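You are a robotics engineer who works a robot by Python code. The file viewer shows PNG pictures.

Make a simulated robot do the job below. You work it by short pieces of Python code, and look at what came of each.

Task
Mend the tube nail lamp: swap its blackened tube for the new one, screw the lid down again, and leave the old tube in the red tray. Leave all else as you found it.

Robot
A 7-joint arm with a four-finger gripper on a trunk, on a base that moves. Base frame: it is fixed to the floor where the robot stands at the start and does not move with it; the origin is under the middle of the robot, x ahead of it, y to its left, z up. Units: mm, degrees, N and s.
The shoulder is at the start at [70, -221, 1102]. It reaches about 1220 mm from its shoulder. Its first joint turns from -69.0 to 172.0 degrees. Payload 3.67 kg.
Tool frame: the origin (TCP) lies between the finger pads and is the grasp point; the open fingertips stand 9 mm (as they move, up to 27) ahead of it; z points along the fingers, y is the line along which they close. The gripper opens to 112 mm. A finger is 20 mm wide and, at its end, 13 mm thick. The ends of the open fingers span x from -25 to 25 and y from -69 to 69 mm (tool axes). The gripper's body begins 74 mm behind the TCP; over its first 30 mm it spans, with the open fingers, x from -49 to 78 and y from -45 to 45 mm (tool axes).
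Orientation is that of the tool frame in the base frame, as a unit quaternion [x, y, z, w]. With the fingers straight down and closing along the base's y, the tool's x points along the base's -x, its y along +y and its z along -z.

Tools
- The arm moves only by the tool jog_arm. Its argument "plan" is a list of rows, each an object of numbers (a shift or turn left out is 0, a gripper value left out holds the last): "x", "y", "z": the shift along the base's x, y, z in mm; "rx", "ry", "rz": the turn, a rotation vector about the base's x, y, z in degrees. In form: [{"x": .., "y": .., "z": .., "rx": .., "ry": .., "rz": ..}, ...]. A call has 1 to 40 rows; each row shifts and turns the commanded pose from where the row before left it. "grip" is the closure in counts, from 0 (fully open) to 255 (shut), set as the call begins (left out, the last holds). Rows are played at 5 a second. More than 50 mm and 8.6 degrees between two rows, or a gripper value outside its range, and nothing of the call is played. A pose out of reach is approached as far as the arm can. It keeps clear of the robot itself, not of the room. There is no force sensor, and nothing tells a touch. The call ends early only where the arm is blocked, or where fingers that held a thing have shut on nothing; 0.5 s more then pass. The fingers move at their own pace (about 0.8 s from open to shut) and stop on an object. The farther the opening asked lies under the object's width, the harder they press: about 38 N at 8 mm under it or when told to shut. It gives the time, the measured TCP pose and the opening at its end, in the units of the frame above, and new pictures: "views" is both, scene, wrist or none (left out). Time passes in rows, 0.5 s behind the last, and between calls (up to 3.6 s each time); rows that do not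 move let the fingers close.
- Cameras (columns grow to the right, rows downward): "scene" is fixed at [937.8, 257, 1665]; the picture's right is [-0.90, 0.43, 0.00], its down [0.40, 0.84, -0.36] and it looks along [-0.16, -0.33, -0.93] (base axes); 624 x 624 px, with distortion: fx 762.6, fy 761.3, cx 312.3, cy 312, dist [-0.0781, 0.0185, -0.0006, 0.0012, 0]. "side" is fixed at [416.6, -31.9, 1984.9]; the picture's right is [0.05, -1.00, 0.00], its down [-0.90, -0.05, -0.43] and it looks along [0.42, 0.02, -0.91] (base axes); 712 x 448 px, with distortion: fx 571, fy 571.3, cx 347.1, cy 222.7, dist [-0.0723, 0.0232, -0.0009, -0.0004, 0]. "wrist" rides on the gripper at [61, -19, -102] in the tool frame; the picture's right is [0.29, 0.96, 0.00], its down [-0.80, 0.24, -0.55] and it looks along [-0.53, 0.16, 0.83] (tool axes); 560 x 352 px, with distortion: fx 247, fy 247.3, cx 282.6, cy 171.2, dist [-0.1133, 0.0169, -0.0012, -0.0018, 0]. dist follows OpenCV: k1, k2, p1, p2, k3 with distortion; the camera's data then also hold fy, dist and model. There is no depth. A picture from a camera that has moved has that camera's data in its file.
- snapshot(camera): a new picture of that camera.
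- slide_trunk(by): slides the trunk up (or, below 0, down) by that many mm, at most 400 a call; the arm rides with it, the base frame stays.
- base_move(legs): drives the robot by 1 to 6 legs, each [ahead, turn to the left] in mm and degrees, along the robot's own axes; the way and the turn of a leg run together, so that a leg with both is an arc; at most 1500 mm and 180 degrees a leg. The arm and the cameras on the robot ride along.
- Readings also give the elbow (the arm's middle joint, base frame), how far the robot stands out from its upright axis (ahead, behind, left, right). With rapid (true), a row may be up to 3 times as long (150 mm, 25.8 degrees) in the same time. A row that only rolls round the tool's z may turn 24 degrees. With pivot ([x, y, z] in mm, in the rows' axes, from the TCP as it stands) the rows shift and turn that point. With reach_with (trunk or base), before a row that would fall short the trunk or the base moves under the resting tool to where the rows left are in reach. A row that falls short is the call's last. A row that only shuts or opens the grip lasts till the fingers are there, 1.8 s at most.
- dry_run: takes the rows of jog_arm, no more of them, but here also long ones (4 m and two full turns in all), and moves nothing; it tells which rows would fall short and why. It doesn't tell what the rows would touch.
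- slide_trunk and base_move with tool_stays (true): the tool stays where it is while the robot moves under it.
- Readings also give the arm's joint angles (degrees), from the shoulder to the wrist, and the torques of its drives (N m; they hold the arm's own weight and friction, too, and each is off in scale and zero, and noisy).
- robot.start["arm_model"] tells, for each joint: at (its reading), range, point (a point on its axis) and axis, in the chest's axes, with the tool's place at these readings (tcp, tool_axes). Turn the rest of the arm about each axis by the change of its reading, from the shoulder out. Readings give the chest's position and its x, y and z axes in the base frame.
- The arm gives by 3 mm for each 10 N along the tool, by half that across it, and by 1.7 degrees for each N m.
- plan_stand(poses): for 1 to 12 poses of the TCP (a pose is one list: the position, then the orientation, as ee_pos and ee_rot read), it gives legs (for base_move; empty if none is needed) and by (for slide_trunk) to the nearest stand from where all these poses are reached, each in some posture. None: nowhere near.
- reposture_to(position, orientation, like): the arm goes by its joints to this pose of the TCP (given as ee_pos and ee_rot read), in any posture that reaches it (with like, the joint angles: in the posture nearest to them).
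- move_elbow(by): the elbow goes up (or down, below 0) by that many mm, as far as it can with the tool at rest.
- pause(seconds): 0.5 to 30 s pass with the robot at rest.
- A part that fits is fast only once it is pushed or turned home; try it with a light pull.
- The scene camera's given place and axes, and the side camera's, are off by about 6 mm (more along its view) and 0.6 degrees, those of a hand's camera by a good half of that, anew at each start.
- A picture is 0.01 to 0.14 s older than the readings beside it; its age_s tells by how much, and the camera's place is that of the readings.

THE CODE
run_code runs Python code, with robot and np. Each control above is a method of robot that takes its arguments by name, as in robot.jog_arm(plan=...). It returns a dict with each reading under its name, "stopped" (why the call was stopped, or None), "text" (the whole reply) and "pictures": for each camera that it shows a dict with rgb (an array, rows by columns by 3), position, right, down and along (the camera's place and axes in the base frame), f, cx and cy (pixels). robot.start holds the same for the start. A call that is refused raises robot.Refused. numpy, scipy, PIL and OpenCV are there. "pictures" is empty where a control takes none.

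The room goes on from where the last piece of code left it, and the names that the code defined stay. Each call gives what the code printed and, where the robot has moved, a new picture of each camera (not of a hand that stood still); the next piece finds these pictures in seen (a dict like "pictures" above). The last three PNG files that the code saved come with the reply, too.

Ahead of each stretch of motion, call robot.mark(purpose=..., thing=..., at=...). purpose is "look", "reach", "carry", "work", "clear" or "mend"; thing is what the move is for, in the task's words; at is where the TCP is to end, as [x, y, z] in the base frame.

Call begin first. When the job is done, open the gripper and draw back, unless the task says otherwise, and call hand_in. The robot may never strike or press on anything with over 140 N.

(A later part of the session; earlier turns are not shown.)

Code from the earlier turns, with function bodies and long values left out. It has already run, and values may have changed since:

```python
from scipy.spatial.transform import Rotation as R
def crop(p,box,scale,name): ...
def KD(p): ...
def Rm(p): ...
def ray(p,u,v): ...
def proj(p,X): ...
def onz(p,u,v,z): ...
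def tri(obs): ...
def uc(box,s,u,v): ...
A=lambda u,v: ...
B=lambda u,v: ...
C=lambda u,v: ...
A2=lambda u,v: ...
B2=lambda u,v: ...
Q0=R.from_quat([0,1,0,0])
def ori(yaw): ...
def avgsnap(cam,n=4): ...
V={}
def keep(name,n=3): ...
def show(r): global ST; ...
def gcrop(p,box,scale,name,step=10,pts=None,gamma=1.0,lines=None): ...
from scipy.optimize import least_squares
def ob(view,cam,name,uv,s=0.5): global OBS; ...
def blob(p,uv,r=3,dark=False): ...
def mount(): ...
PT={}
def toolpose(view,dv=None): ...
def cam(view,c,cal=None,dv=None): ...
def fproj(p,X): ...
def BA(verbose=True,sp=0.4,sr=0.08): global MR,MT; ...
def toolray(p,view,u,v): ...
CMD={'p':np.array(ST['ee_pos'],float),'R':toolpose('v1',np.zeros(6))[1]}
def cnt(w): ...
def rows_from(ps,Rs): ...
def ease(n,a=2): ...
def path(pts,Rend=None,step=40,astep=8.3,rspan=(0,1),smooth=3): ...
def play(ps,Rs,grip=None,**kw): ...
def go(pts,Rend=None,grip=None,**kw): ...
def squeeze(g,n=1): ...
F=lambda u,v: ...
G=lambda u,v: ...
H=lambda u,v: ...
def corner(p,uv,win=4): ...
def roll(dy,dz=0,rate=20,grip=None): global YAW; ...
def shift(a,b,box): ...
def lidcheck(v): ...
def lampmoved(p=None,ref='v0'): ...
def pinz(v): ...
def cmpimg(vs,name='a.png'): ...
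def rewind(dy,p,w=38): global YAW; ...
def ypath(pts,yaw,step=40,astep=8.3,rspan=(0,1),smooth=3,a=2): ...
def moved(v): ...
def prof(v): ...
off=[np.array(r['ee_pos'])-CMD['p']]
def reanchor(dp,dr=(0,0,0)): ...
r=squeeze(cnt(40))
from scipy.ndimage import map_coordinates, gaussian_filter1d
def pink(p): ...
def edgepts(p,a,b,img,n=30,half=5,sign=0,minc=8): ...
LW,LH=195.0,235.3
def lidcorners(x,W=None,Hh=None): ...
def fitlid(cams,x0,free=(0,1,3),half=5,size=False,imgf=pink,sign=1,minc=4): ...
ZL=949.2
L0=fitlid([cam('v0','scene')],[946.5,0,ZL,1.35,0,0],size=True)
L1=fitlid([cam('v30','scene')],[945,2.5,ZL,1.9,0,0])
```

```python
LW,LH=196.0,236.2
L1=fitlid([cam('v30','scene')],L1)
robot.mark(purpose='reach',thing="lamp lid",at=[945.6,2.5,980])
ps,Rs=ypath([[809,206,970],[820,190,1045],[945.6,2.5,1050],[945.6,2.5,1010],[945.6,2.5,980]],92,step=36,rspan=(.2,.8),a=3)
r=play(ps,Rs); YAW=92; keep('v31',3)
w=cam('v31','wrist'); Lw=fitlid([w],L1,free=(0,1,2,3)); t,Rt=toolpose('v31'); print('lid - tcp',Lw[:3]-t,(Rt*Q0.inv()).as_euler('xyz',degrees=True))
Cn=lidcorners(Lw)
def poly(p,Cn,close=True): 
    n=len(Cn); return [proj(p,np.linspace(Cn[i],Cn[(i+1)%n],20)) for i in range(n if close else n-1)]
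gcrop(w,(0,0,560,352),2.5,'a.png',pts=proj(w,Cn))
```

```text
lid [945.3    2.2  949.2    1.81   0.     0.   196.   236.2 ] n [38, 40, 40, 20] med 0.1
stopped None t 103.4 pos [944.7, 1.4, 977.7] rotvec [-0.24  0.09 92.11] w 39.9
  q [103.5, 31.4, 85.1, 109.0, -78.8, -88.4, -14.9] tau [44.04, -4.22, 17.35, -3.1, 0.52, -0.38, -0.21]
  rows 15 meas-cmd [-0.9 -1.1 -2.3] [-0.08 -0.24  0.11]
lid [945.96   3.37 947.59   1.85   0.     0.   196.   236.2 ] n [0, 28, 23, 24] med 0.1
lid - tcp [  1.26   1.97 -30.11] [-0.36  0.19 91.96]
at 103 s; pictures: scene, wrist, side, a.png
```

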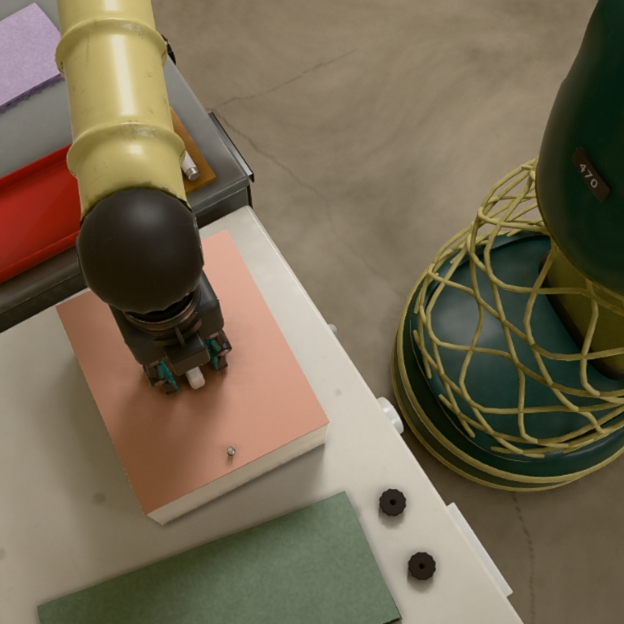

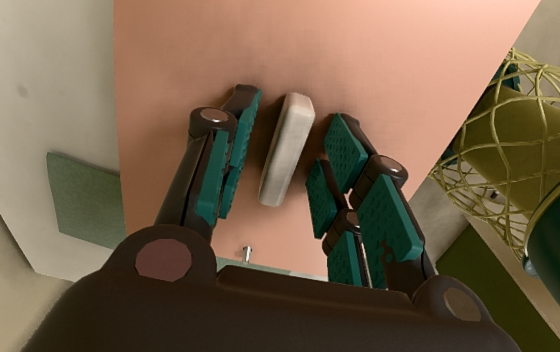

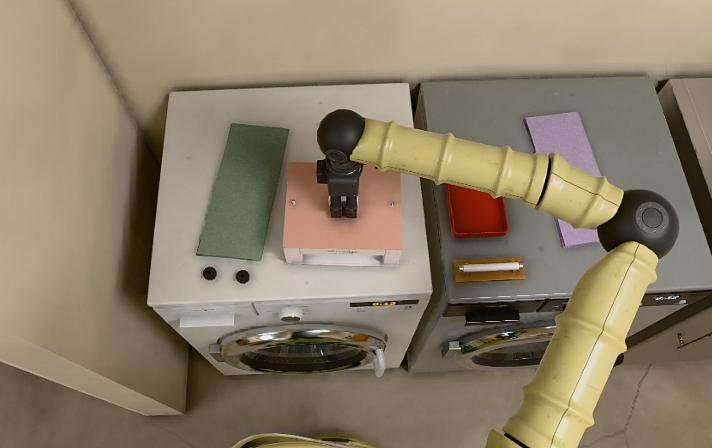

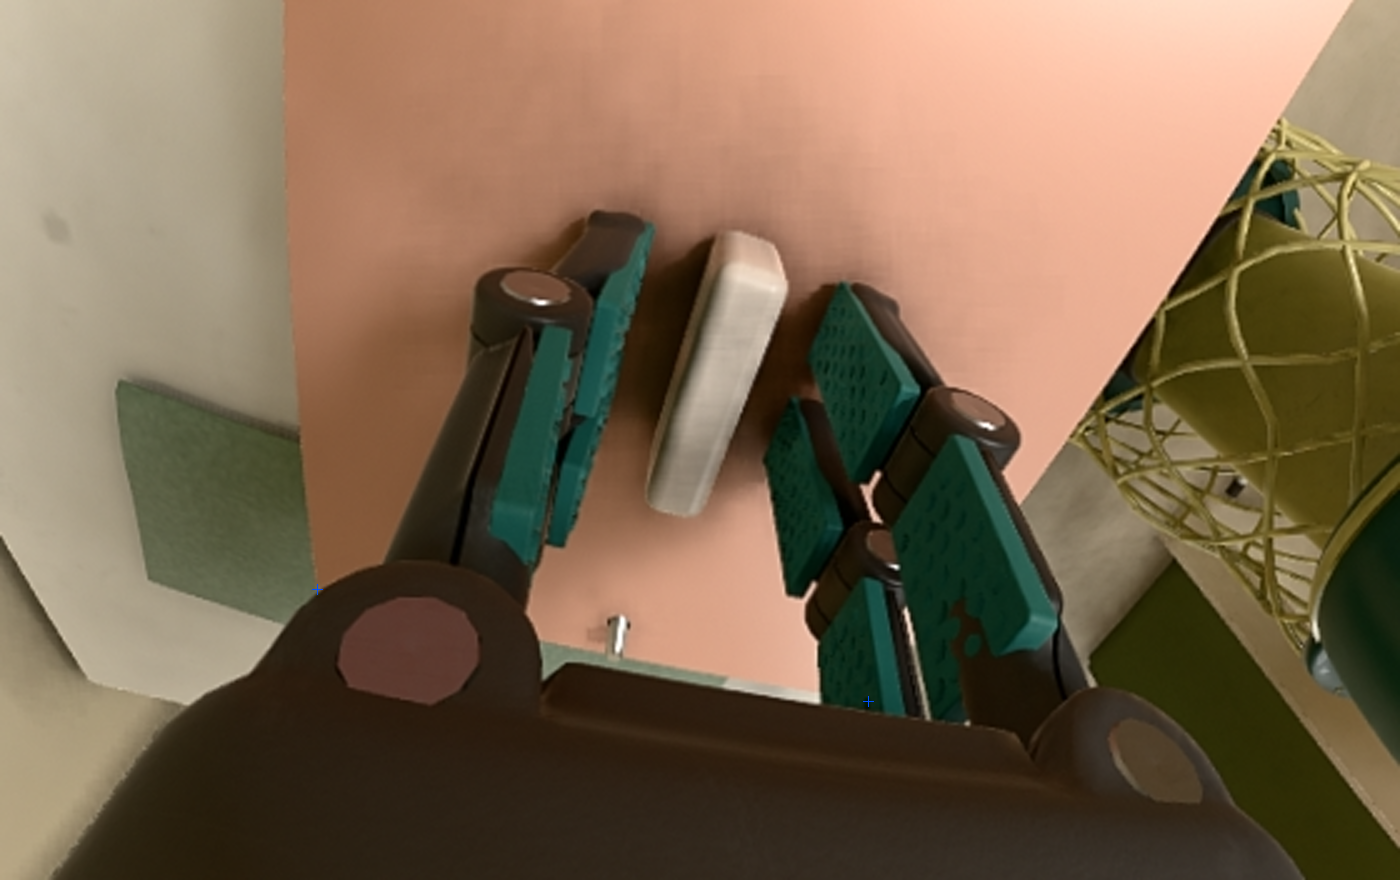

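```python
r=play([CMD['p']+[0.6,0.3,0.3]]*2,[ori(91.9)]*2,grip=cnt(4)); YAW=91.9; keep('v32',4)
LIDG=CMD['p'].copy()
Ls=fitlid([cam('v32','scene')],L1); fitlid([cam('v32','side')],L1)
if 9<r['gripper_width']<18:
    robot.mark(purpose='carry',thing="lamp lid",at=[1185,0,885])
    r=go([LIDG+[0,0,24]],step=6); keep('v33',3)
    fitlid([cam('v33','scene'),cam('v33','side')],Ls+[0,0,24,0,0,0],free=range(6))
    gcrop(V['v33']['scene'],(30,200,360,540),3,'a.png'); gcrop(V['v33']['side'],(270,130,430,280),6,'b.png')
```

```text
stopped None t 103.8 pos [944.8, 3.3, 978.1] rotvec [-0.32  0.17 92.11] w 13.9
  q [103.5, 31.3, 85.0, 108.9, -78.8, -88.3, -14.9] tau [45.47, -3.88, 17.03, -2.87, 0.51, -0.58, -0.3]
  rows 2 meas-cmd [-1.4  0.5 -2.2] [-0.16 -0.33  0.21]
lid [945.05   2.12 949.2    1.86   0.     0.   196.   236.2 ] n [14, 40, 40, 40] med 0.1
lid [944.46   2.21 949.2    1.85   0.     0.   196.   236.2 ] n [37, 14, 40, 40] med 0.1
stopped None t 105.3 pos [945.7, 0.9, 1003.1] rotvec [-0.24  0.09 92.11] w 13.9
  q [105.3, 31.1, 85.4, 108.1, -76.8, -89.2, -15.5] tau [45.39, -3.85, 17.64, -3.09, 0.32, -0.65, -0.34]
  rows 6 meas-cmd [-0.5 -1.9 -1.2] [-0.08 -0.24  0.21]
lid [945.44   2.91 971.8    1.92  -0.14  -0.47 196.   236.2 ] n [52, 53, 80, 80] med 0.1
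at 105 s; pictures: scene, wrist, side, a.png, b.png
```

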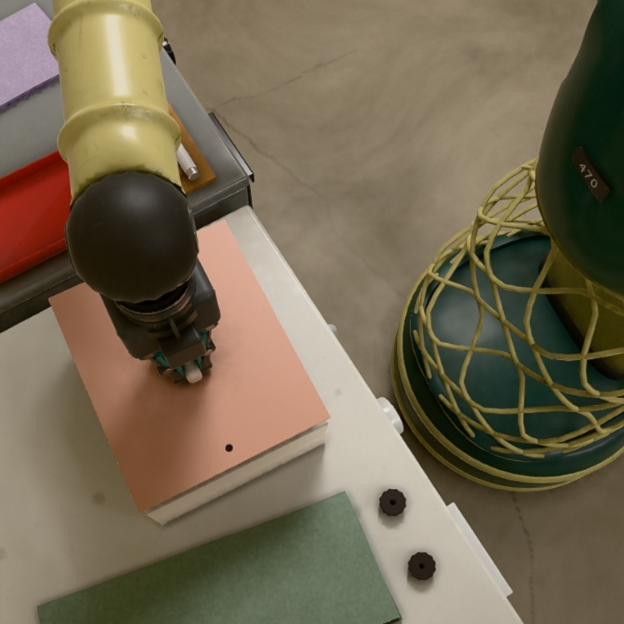

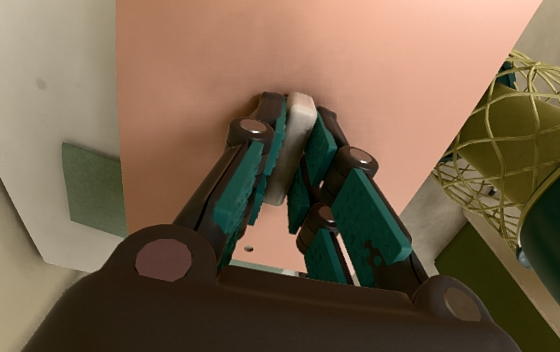

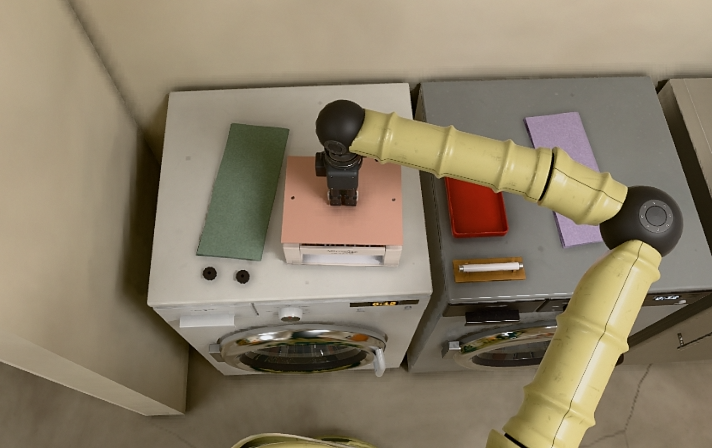

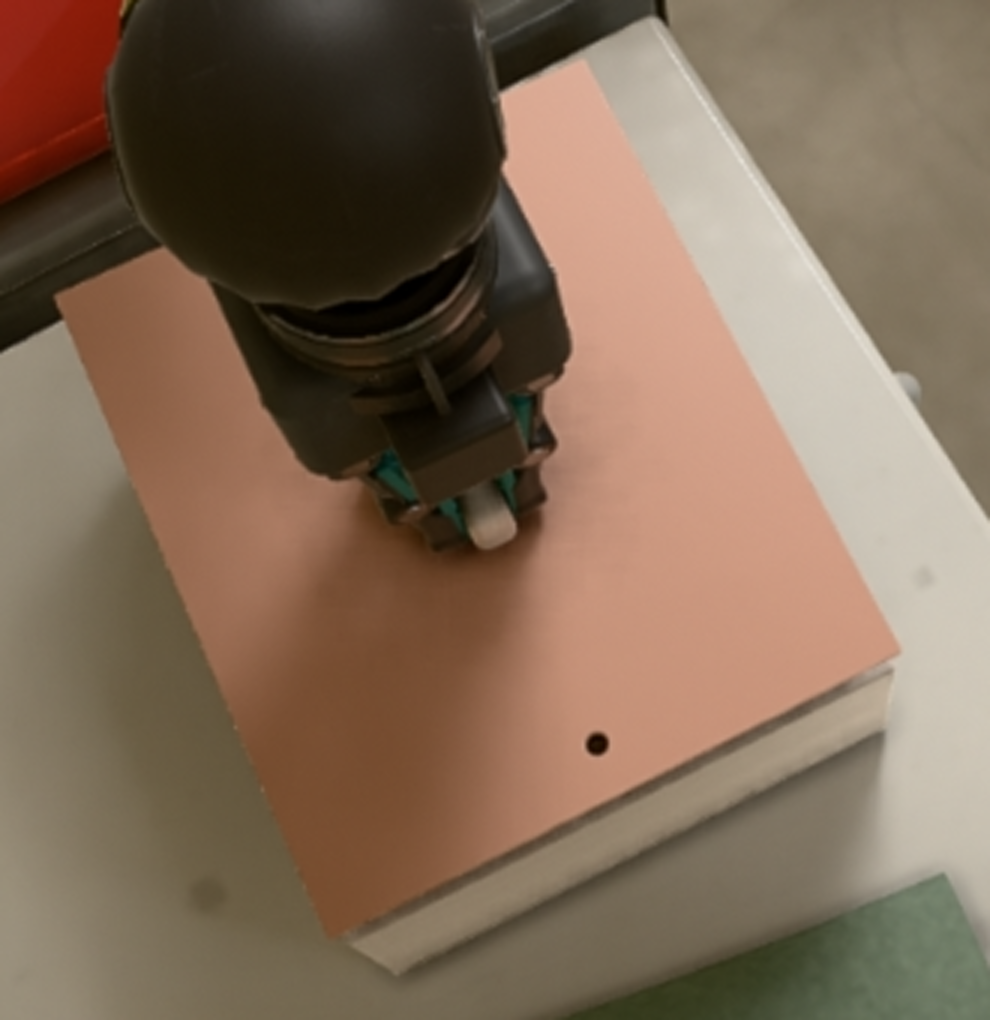

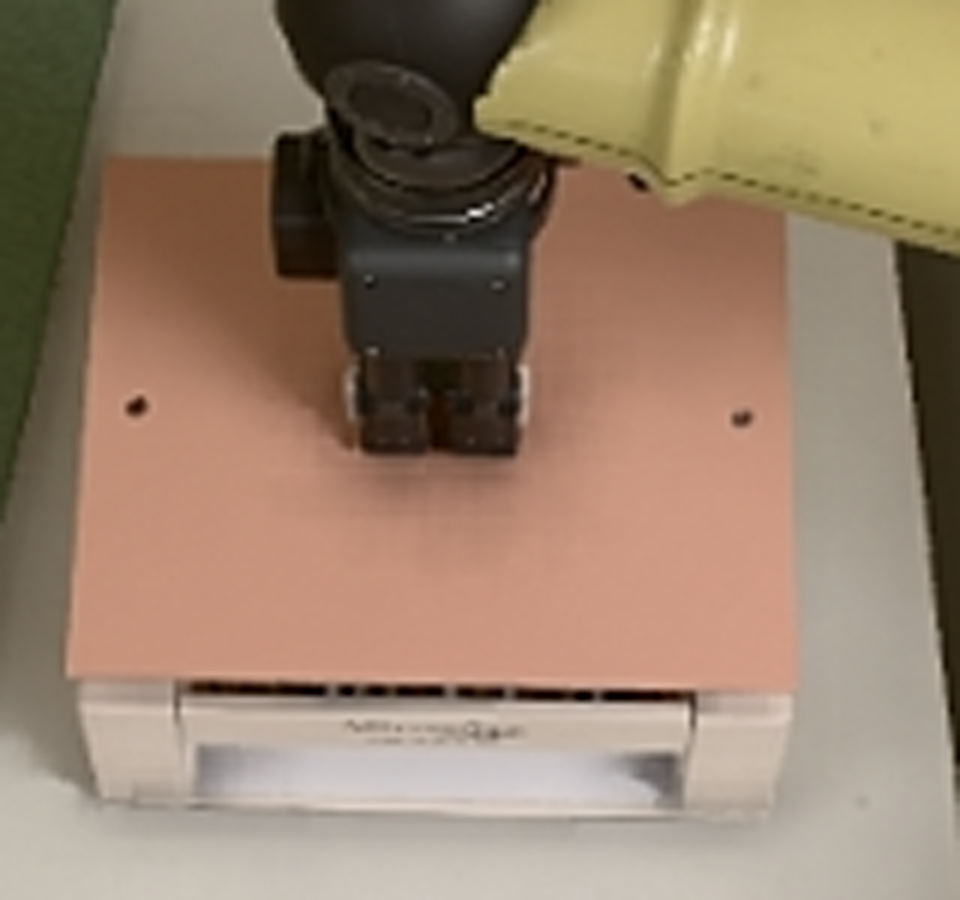

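```python
ps,Rs=ypath([[950,2.5,1035],[1130,-1,1035],[1178,-2,1015],[1178,-2,970],[1178,-2,900]],91.9,step=32,a=3)
print(np.array(ps).round()); d=robot.dry_run(plan=rows_from(ps,Rs)+[dict(z=-20)])['text']; print(d)
if d.startswith('every'):
    r=play(ps,Rs); keep('v34',4)
    gcrop(V['v34']['scene'],(30,200,360,540),3.3,'a.png',gamma=.8); gcrop(V['v34']['side'],(270,80,430,280),6,'b.png',gamma=.8)
```

```text
[[ 947.    3. 1013.]
 [ 957.    2. 1027.]
 [ 984.    2. 1033.]
 [1015.    1. 1035.]
 [1047.    1. 1035.]
 [1078.    0. 1034.]
 [1110.   -1. 1033.]
 [1141.   -1. 1029.]
 [1169.   -2. 1015.]
 [1178.   -2.  986.]
 [1178.   -2.  954.]
 [1178.   -2.  927.]
 [1178.   -2.  909.]
 [1178.   -2.  900.]]
every row is in reach
stopped None t 108.5 pos [1177.8, -1.5, 899.0] rotvec [-0.24  0.09 92.11] w 13.9
  q [95.7, 19.2, 82.2, 71.3, -83.3, -86.1, -40.3] tau [56.93, -2.48, 18.22, -1.13, 0.42, -0.34, -0.24]
  rows 14 meas-cmd [-0.2  0.5 -1. ] [-0.08 -0.24  0.21]
at 109 s; pictures: scene, wrist, side, a.png, b.png
```

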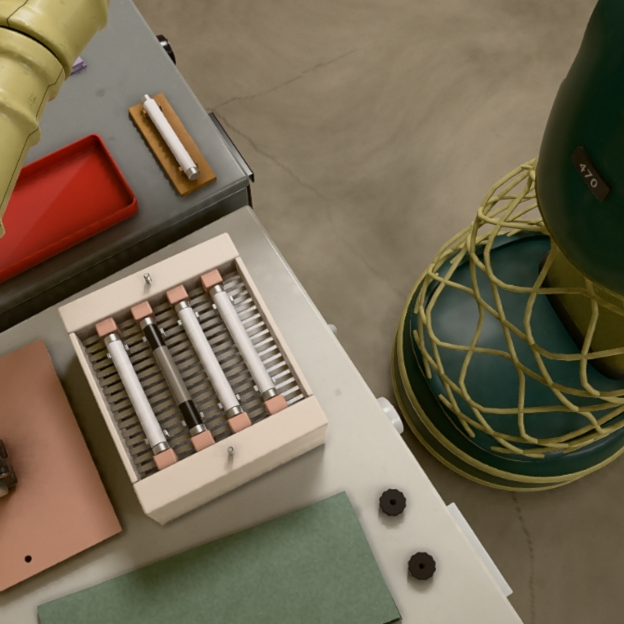

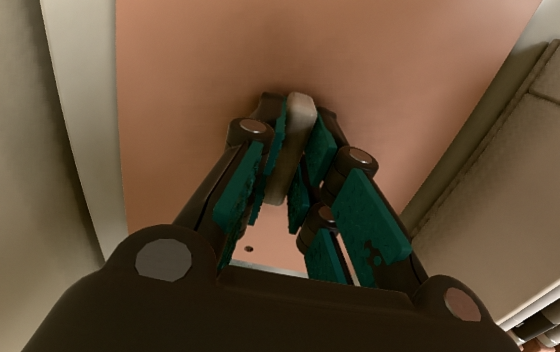

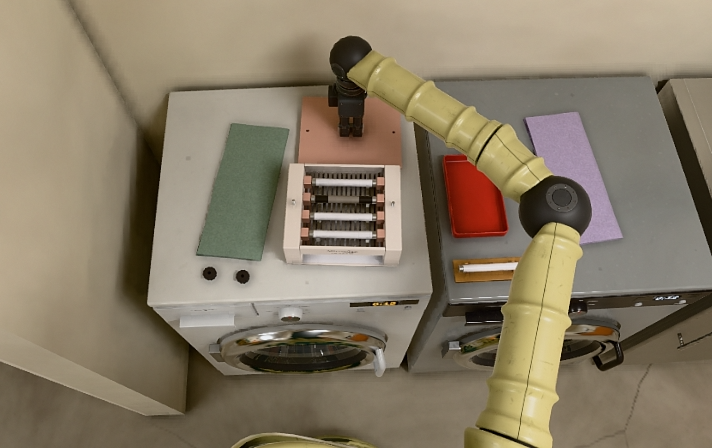

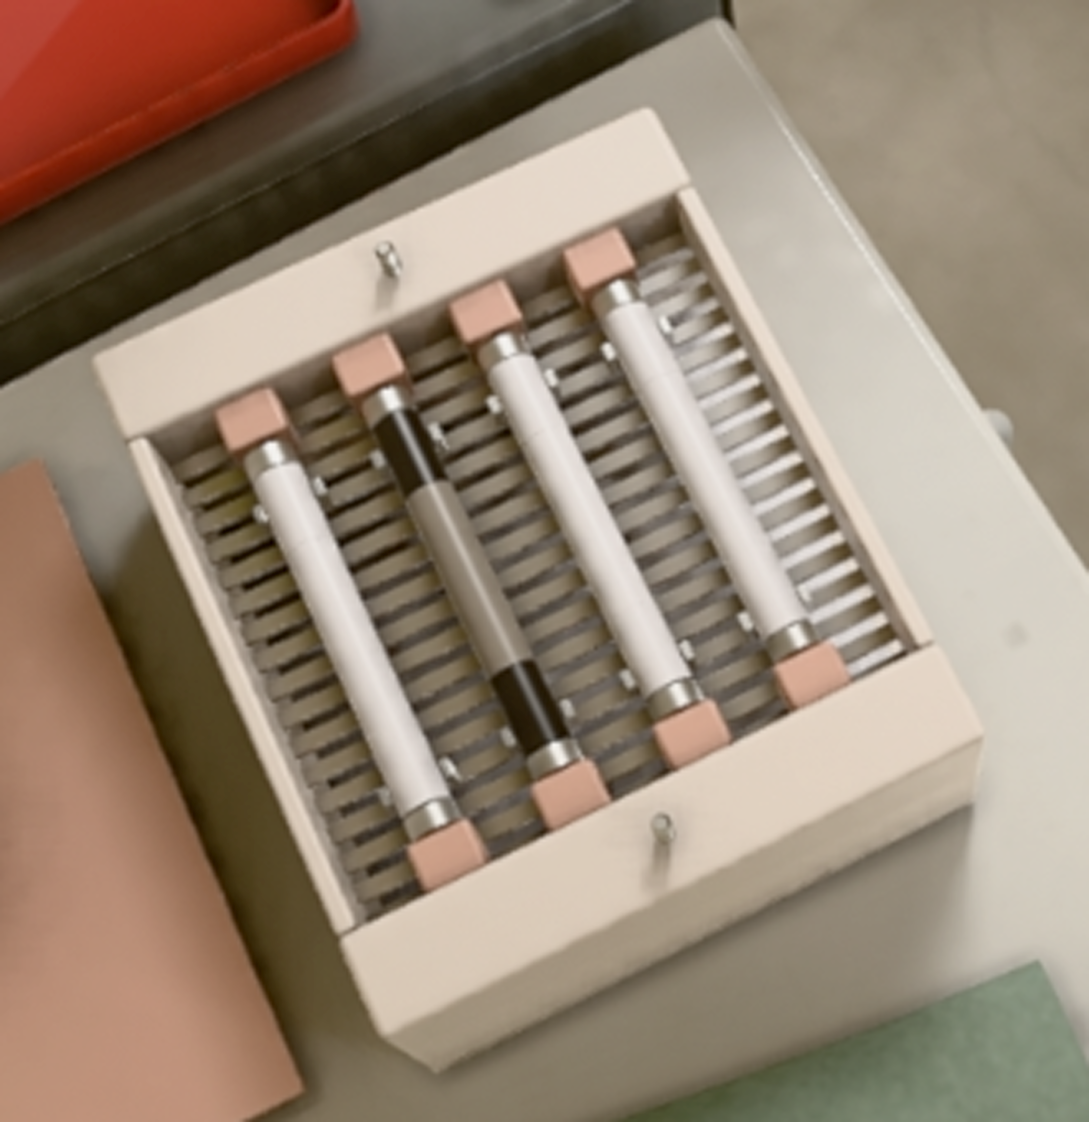

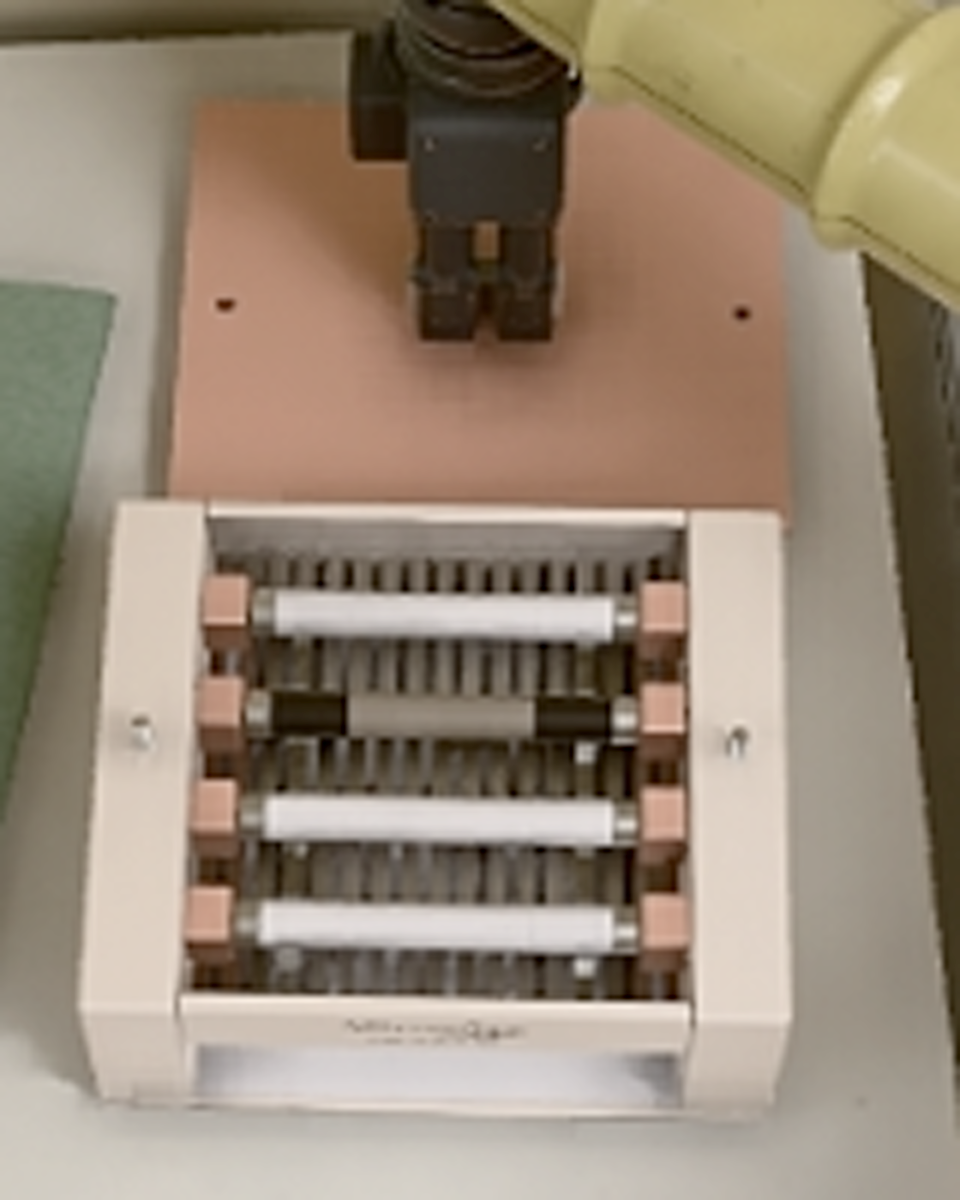

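```python
sc=cam('v34','scene'); sdc=cam('v34','side')
a_=lambda u,v:(sc,)+uc((30,200),3.3,u,v); b_=lambda u,v:(sdc,)+uc((270,80),6,u,v)
print('rim FL',tri([a_(983,735),b_(79,1008)]),'BR',tri([a_(93,358),b_(781,513)]),'BL',tri([a_(385,1036),b_(118,502)]),'FR',tri([a_(651,106),b_(792,1023)]))
fitlid([sc,sdc],[1178,-2,868,1.9,0,0],free=range(4))
gcrop(sc,(110,285,230,465),7,'a.png',gamma=.7); gcrop(sdc,(295,170,395,230),12,'b.png',gamma=.7)
gcrop(V['v33']['side'],(275,230,315,270),20,'c.png')
```

```text
rim FL (array([844.8, 115.8, 943. ]), [0.2, 0.2]) BR (array([1046. , -112.2,  943.6]), [0.5, 0.5]) BL (array([1037.6,  121.9,  944.3]), [0.3, 0.3]) FR (array([ 851.8, -118.6,  942.8]), [0.5, 0.5])
lid [1178.54   -1.17  870.14    1.97    0.      0.    196.    236.2 ] n [42, 17, 67, 78] med 0.15
at 109 s; pictures: a.png, b.png, c.png
```

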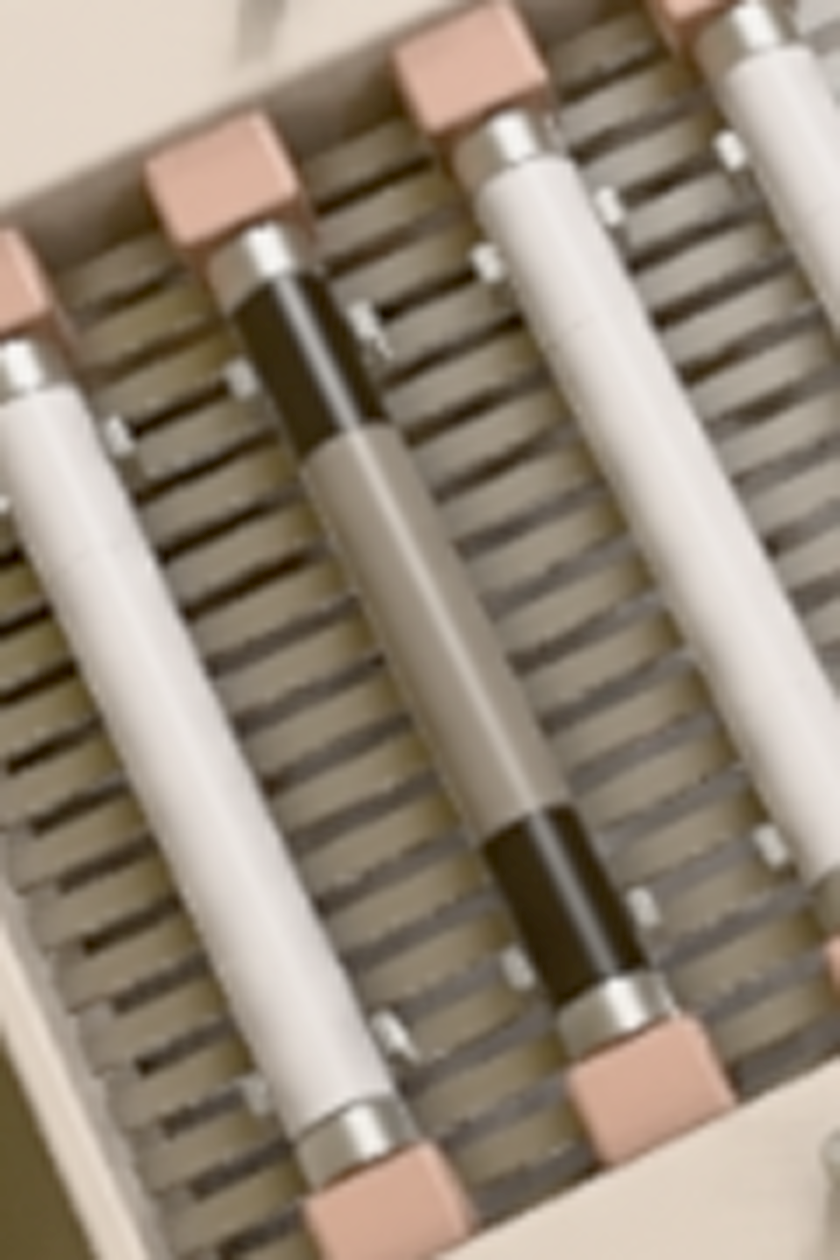

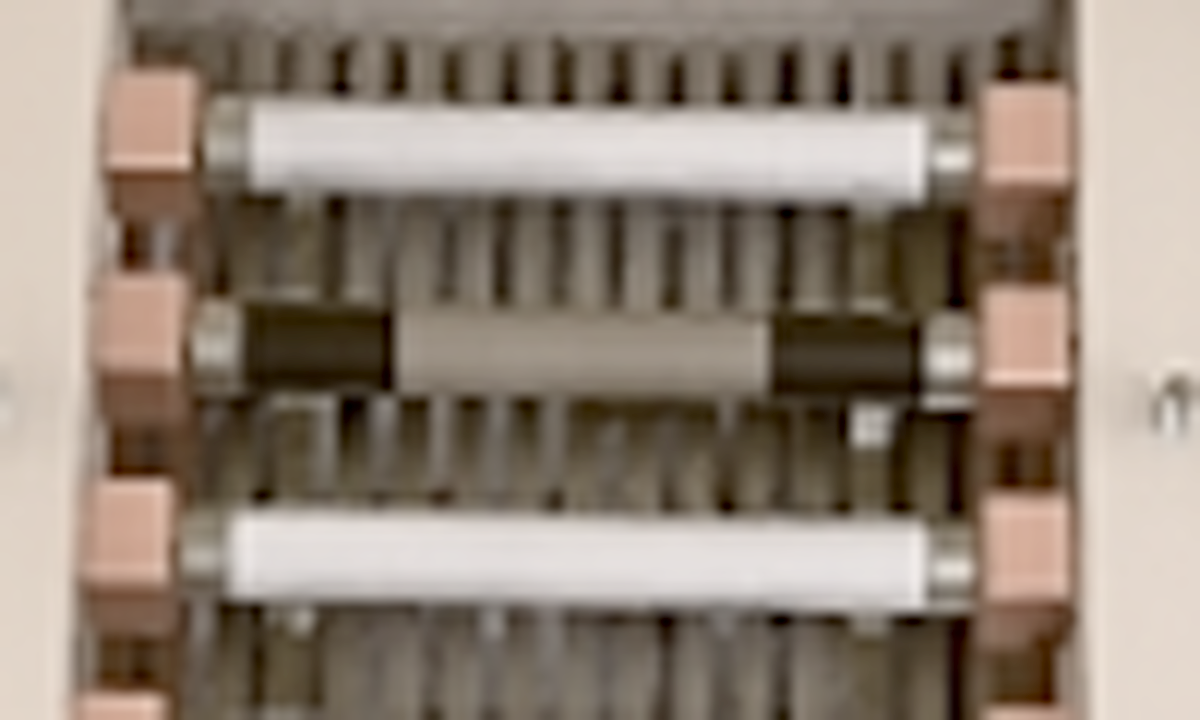

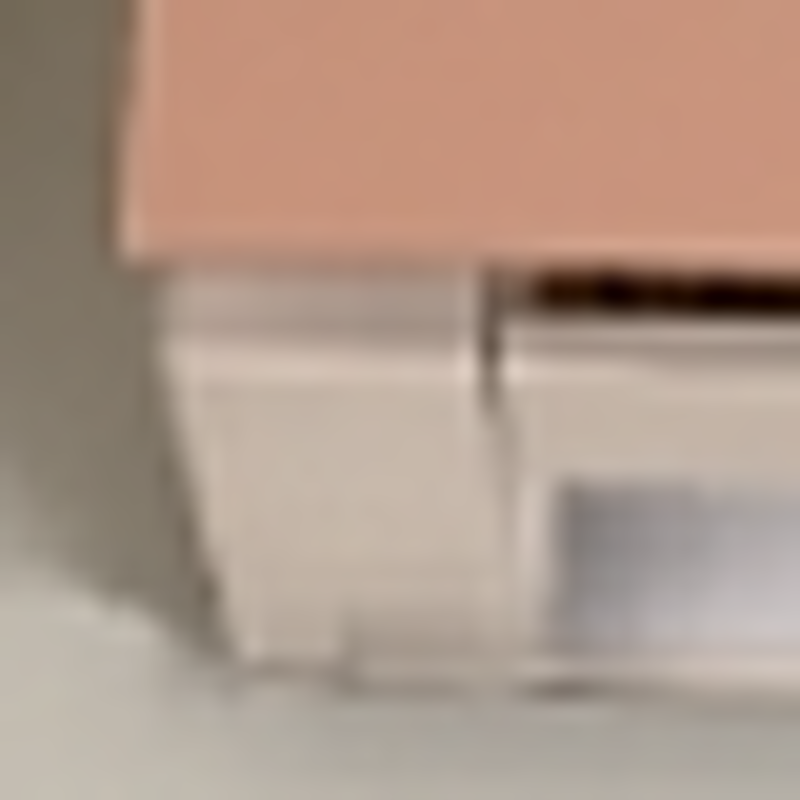

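```python
r=go([[1178,-2,882.3]],step=6); keep('v35',2)
LIDP=CMD['p'].copy()
fitlid([cam('v35','scene'),cam('v35','side')],[1178.5,-1.2,853,1.9,0,0],free=range(4))
robot.mark(purpose='clear',thing="lamp lid",at=list(LIDP))
r=squeeze(cnt(29)); keep('v36',5)
LP=fitlid([cam('v36','scene'),cam('v36','side')],[1178.5,-1.2,853,1.9,0,0],free=range(4))
a2=lambda u,v:(sc,)+uc((110,285),7,u,v); b2=lambda u,v:(sdc,)+uc((295,170),12,u,v)
print('blockR top centre',tri([a2(222,178),b2(1026,337)]),'blockL',tri([a2(652,1098),b2(141,322)]))
print('blockR inner corners',tri([a2(182,243),b2(985,287)]),tri([a2(298,190),b2(984,385)]))
print('blockL inner corners',tri([a2(568,1068),b2(186,273)]),tri([a2(690,1014),b2(182,372)]))
print('band ends',tri([a2(356,462),b2(768,357)]),tri([a2(531,840),b2(396,352)]))
print('clip',tri([a2(367,320),b2(872,424)]))
```

```text
stopped None t 109.6 pos [1176.3, -3.7, 882.6] rotvec [-0.24  0.09 92.11] w 13.9
  q [95.2, 19.3, 81.3, 71.7, -83.5, -84.8, -40.1] tau [54.54, -5.46, 16.57, -2.18, 0.07, -0.84, -0.26]
  rows 4 meas-cmd [-1.7 -1.7  0.3] [-0.08 -0.24  0.21]
lid [1177.07   -2.87  853.49    1.96    0.      0.    196.    236.2 ] n [43, 17, 66, 40] med 0.11
stopped None t 110.1 pos [1175.7, -3.2, 882.0] rotvec [-0.24  0.09 92.11] w 28.9
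  q [95.1, 19.4, 81.3, 71.7, -83.5, -84.8, -40.2] tau [55.82, -4.44, 17.09, -1.74, 0.41, -0.29, -0.21]
  rows 1 meas-cmd [-2.3 -1.2 -0.3] [-0.08 -0.24  0.21]
lid [1176.99   -2.9   853.17    1.98    0.      0.    196.    236.2 ] n [43, 17, 66, 40] med 0.1
blockR top centre (array([967.4, -73.2, 941.9]), [0.1, 0.1]) blockL (array([963. ,  79.7, 939.3]), [0.4, 0.4])
blockR inner corners (array([976.4, -65.8, 942.5]), [0.1, 0.1]) (array([957.7, -66.4, 942. ]), [0.3, 0.3])
blockL inner corners (array([971.5,  72. , 942.5]), [0.0, 0.0]) (array([953.3,  71.5, 940.3]), [0.1, 0.1])
band ends (array([966.4, -28.5, 930.4]), [0.6, 0.6]) (array([964.4,  35.8, 930.1]), [0.2, 0.2])
clip (array([956.1, -47.9, 929.1]), [0.7, 0.7])
at 110 s; pictures: scene, wrist, side
```

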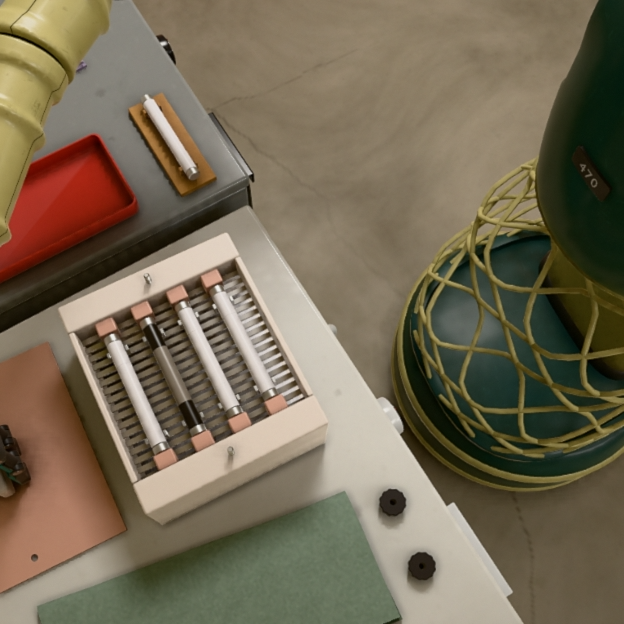

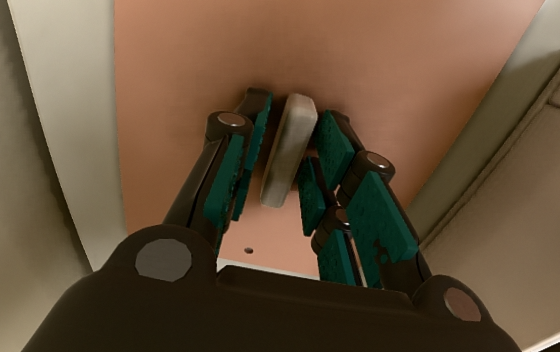

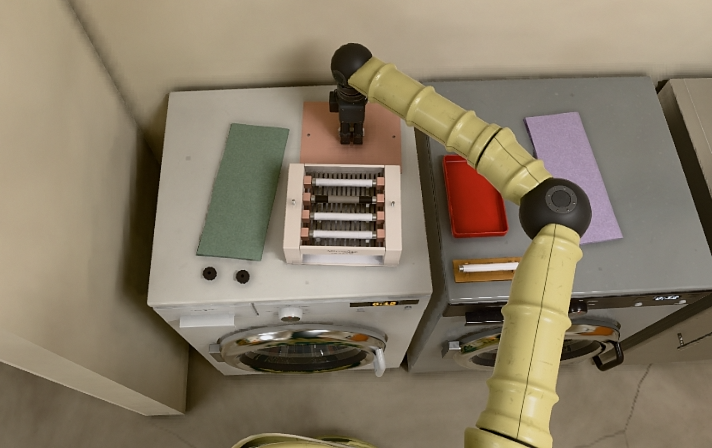

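```python
reanchor([-0.9,-0.7,-0.9],[-.08,-.2,.15])
robot.mark(purpose='reach',thing="blackened tube",at=[965.2,2.8,951])
ps,Rs=ypath([[1177,-2.7,975],[1165,-2,1035],[975,2.8,1035],[965.2,2.8,1012],[965.2,2.8,978]],91.9,step=36,a=3)
r=play(ps,Rs); keep('v37',4)
w=cam('v37','wrist')
gcrop(w,(0,0,560,352),2.5,'a.png',gamma=.8,pts=proj(w,[[976.4,-65.8,942],[957.7,-66.4,942],[971.5,72,942],[953.3,71.5,942],[966.4,-28.5,938],[964.4,35.8,938]]))
gcrop(w,(200,0,400,280),4.5,'b.png',gamma=.8)
```

```text
stopped None t 113.3 pos [965.4, 4.3, 979.8] rotvec [ 0.08 -0.08 91.62] w 28.9
  q [103.1, 30.3, 84.9, 105.5, -78.5, -88.4, -16.8] tau [44.96, -4.26, 18.14, -3.47, 0.27, -0.4, -0.18]
  rows 14 meas-cmd [0.2 1.5 1.8] [ 0.08  0.08 -0.28]
at 113 s; pictures: scene, wrist, side, a.png, b.png
```

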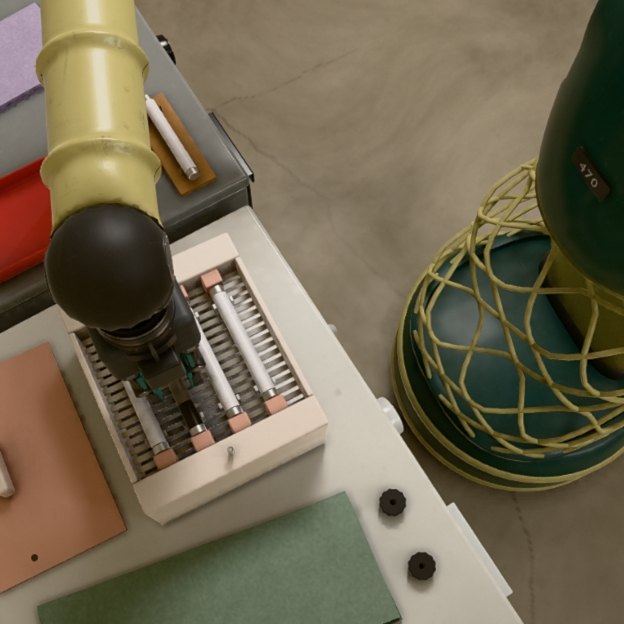

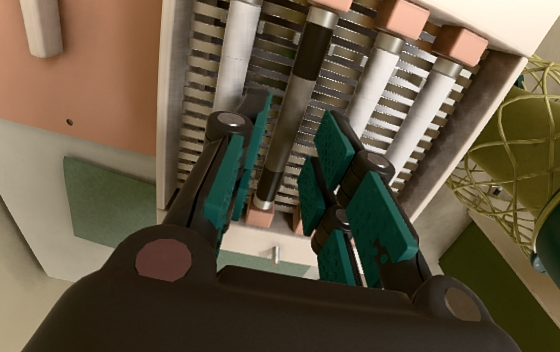

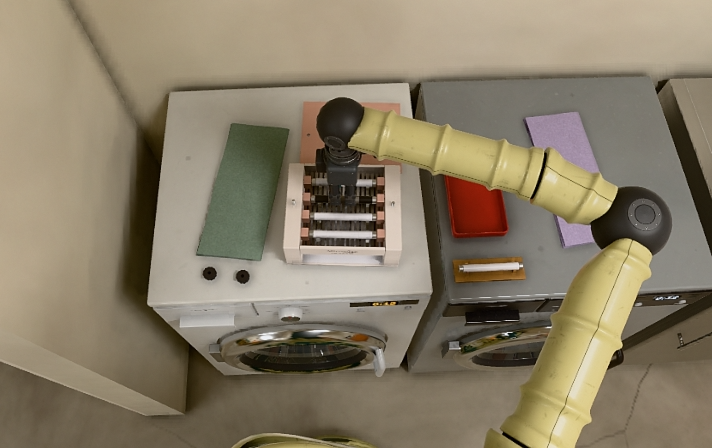

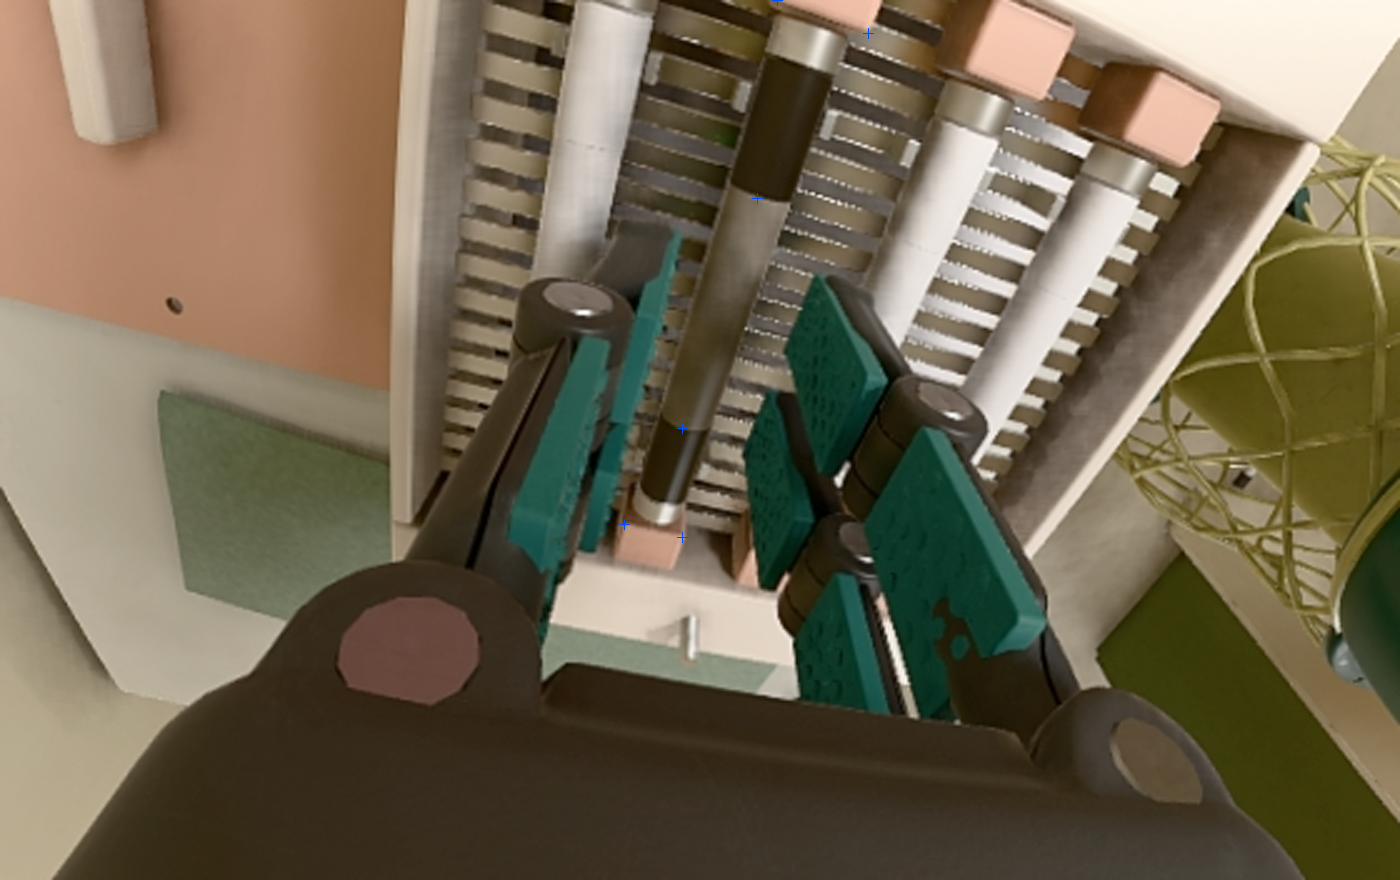

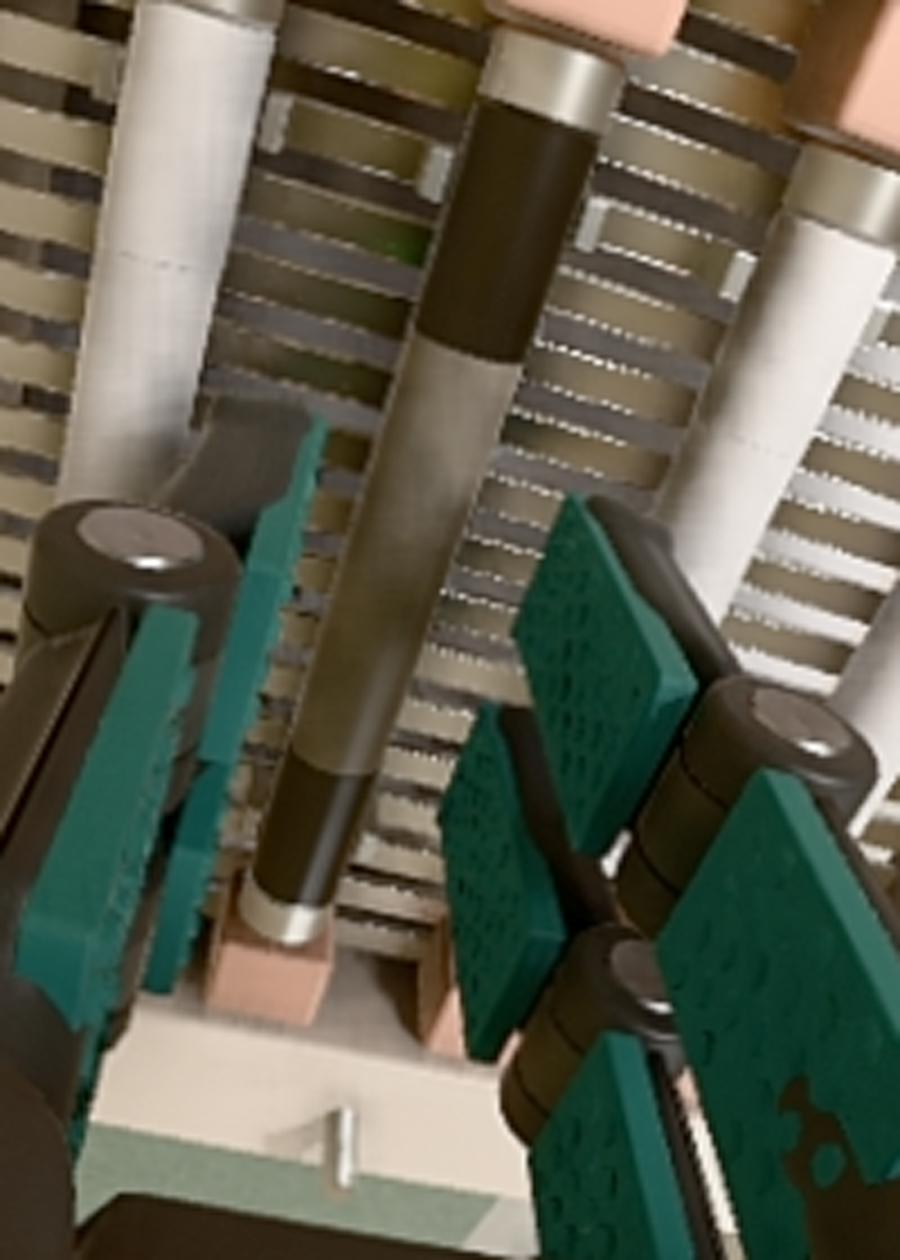

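```python
o,d=ray(w,*F(467,170)); Xg=o+d*(1037.5-o[0])/d[0]; print('grille',Xg,'wall inner top',onz(w,*F(415,170),945.5))
E_=lambda u,v:uc((200,0),4.5,u,v)
for l,r_ in [((415,325),(524,358)),((291,745),(378,765)),((477,92),(604,132))]:
    o,d1=ray(w,*E_(*l)); o,d2=ray(w,*E_(*r_)); d=(d1+d2)/2; X=o+d*(930-o[2])/d[2]; print(X,'dia',np.linalg.norm(d1-d2)*np.linalg.norm(X-o))
if Xg[2]<918:
    r=go([[965.4,2.2,949.5]],step=9); keep('v38',3)
    w=cam('v38','wrist'); gcrop(w,(200,0,400,280),4.5,'a.png',gamma=.8,pts=proj(w,[[966.4,-28.5,938],[964.4,35.8,938]]))
```

```text
grille [1037.5    -7.05  911.55] wall inner top [1038.2   -13.85  945.5 ]
[965.14 -28.96 930.  ] dia 14.812706594184188
[962.9   37.86 930.  ] dia 14.277542109854705
[966.57 -57.23 930.  ] dia 15.869567893870125
stopped None t 114.8 pos [965.1, 2.5, 950.4] rotvec [ 0.08 -0.08 91.62] w 28.9
  q [101.8, 30.6, 83.6, 106.3, -80.2, -86.8, -16.4] tau [46.22, -4.71, 18.0, -3.45, 0.45, -0.48, -0.24]
  rows 5 meas-cmd [-0.3  0.3  0.9] [ 0.08  0.08 -0.28]
at 115 s; pictures: scene, wrist, side, a.png
```

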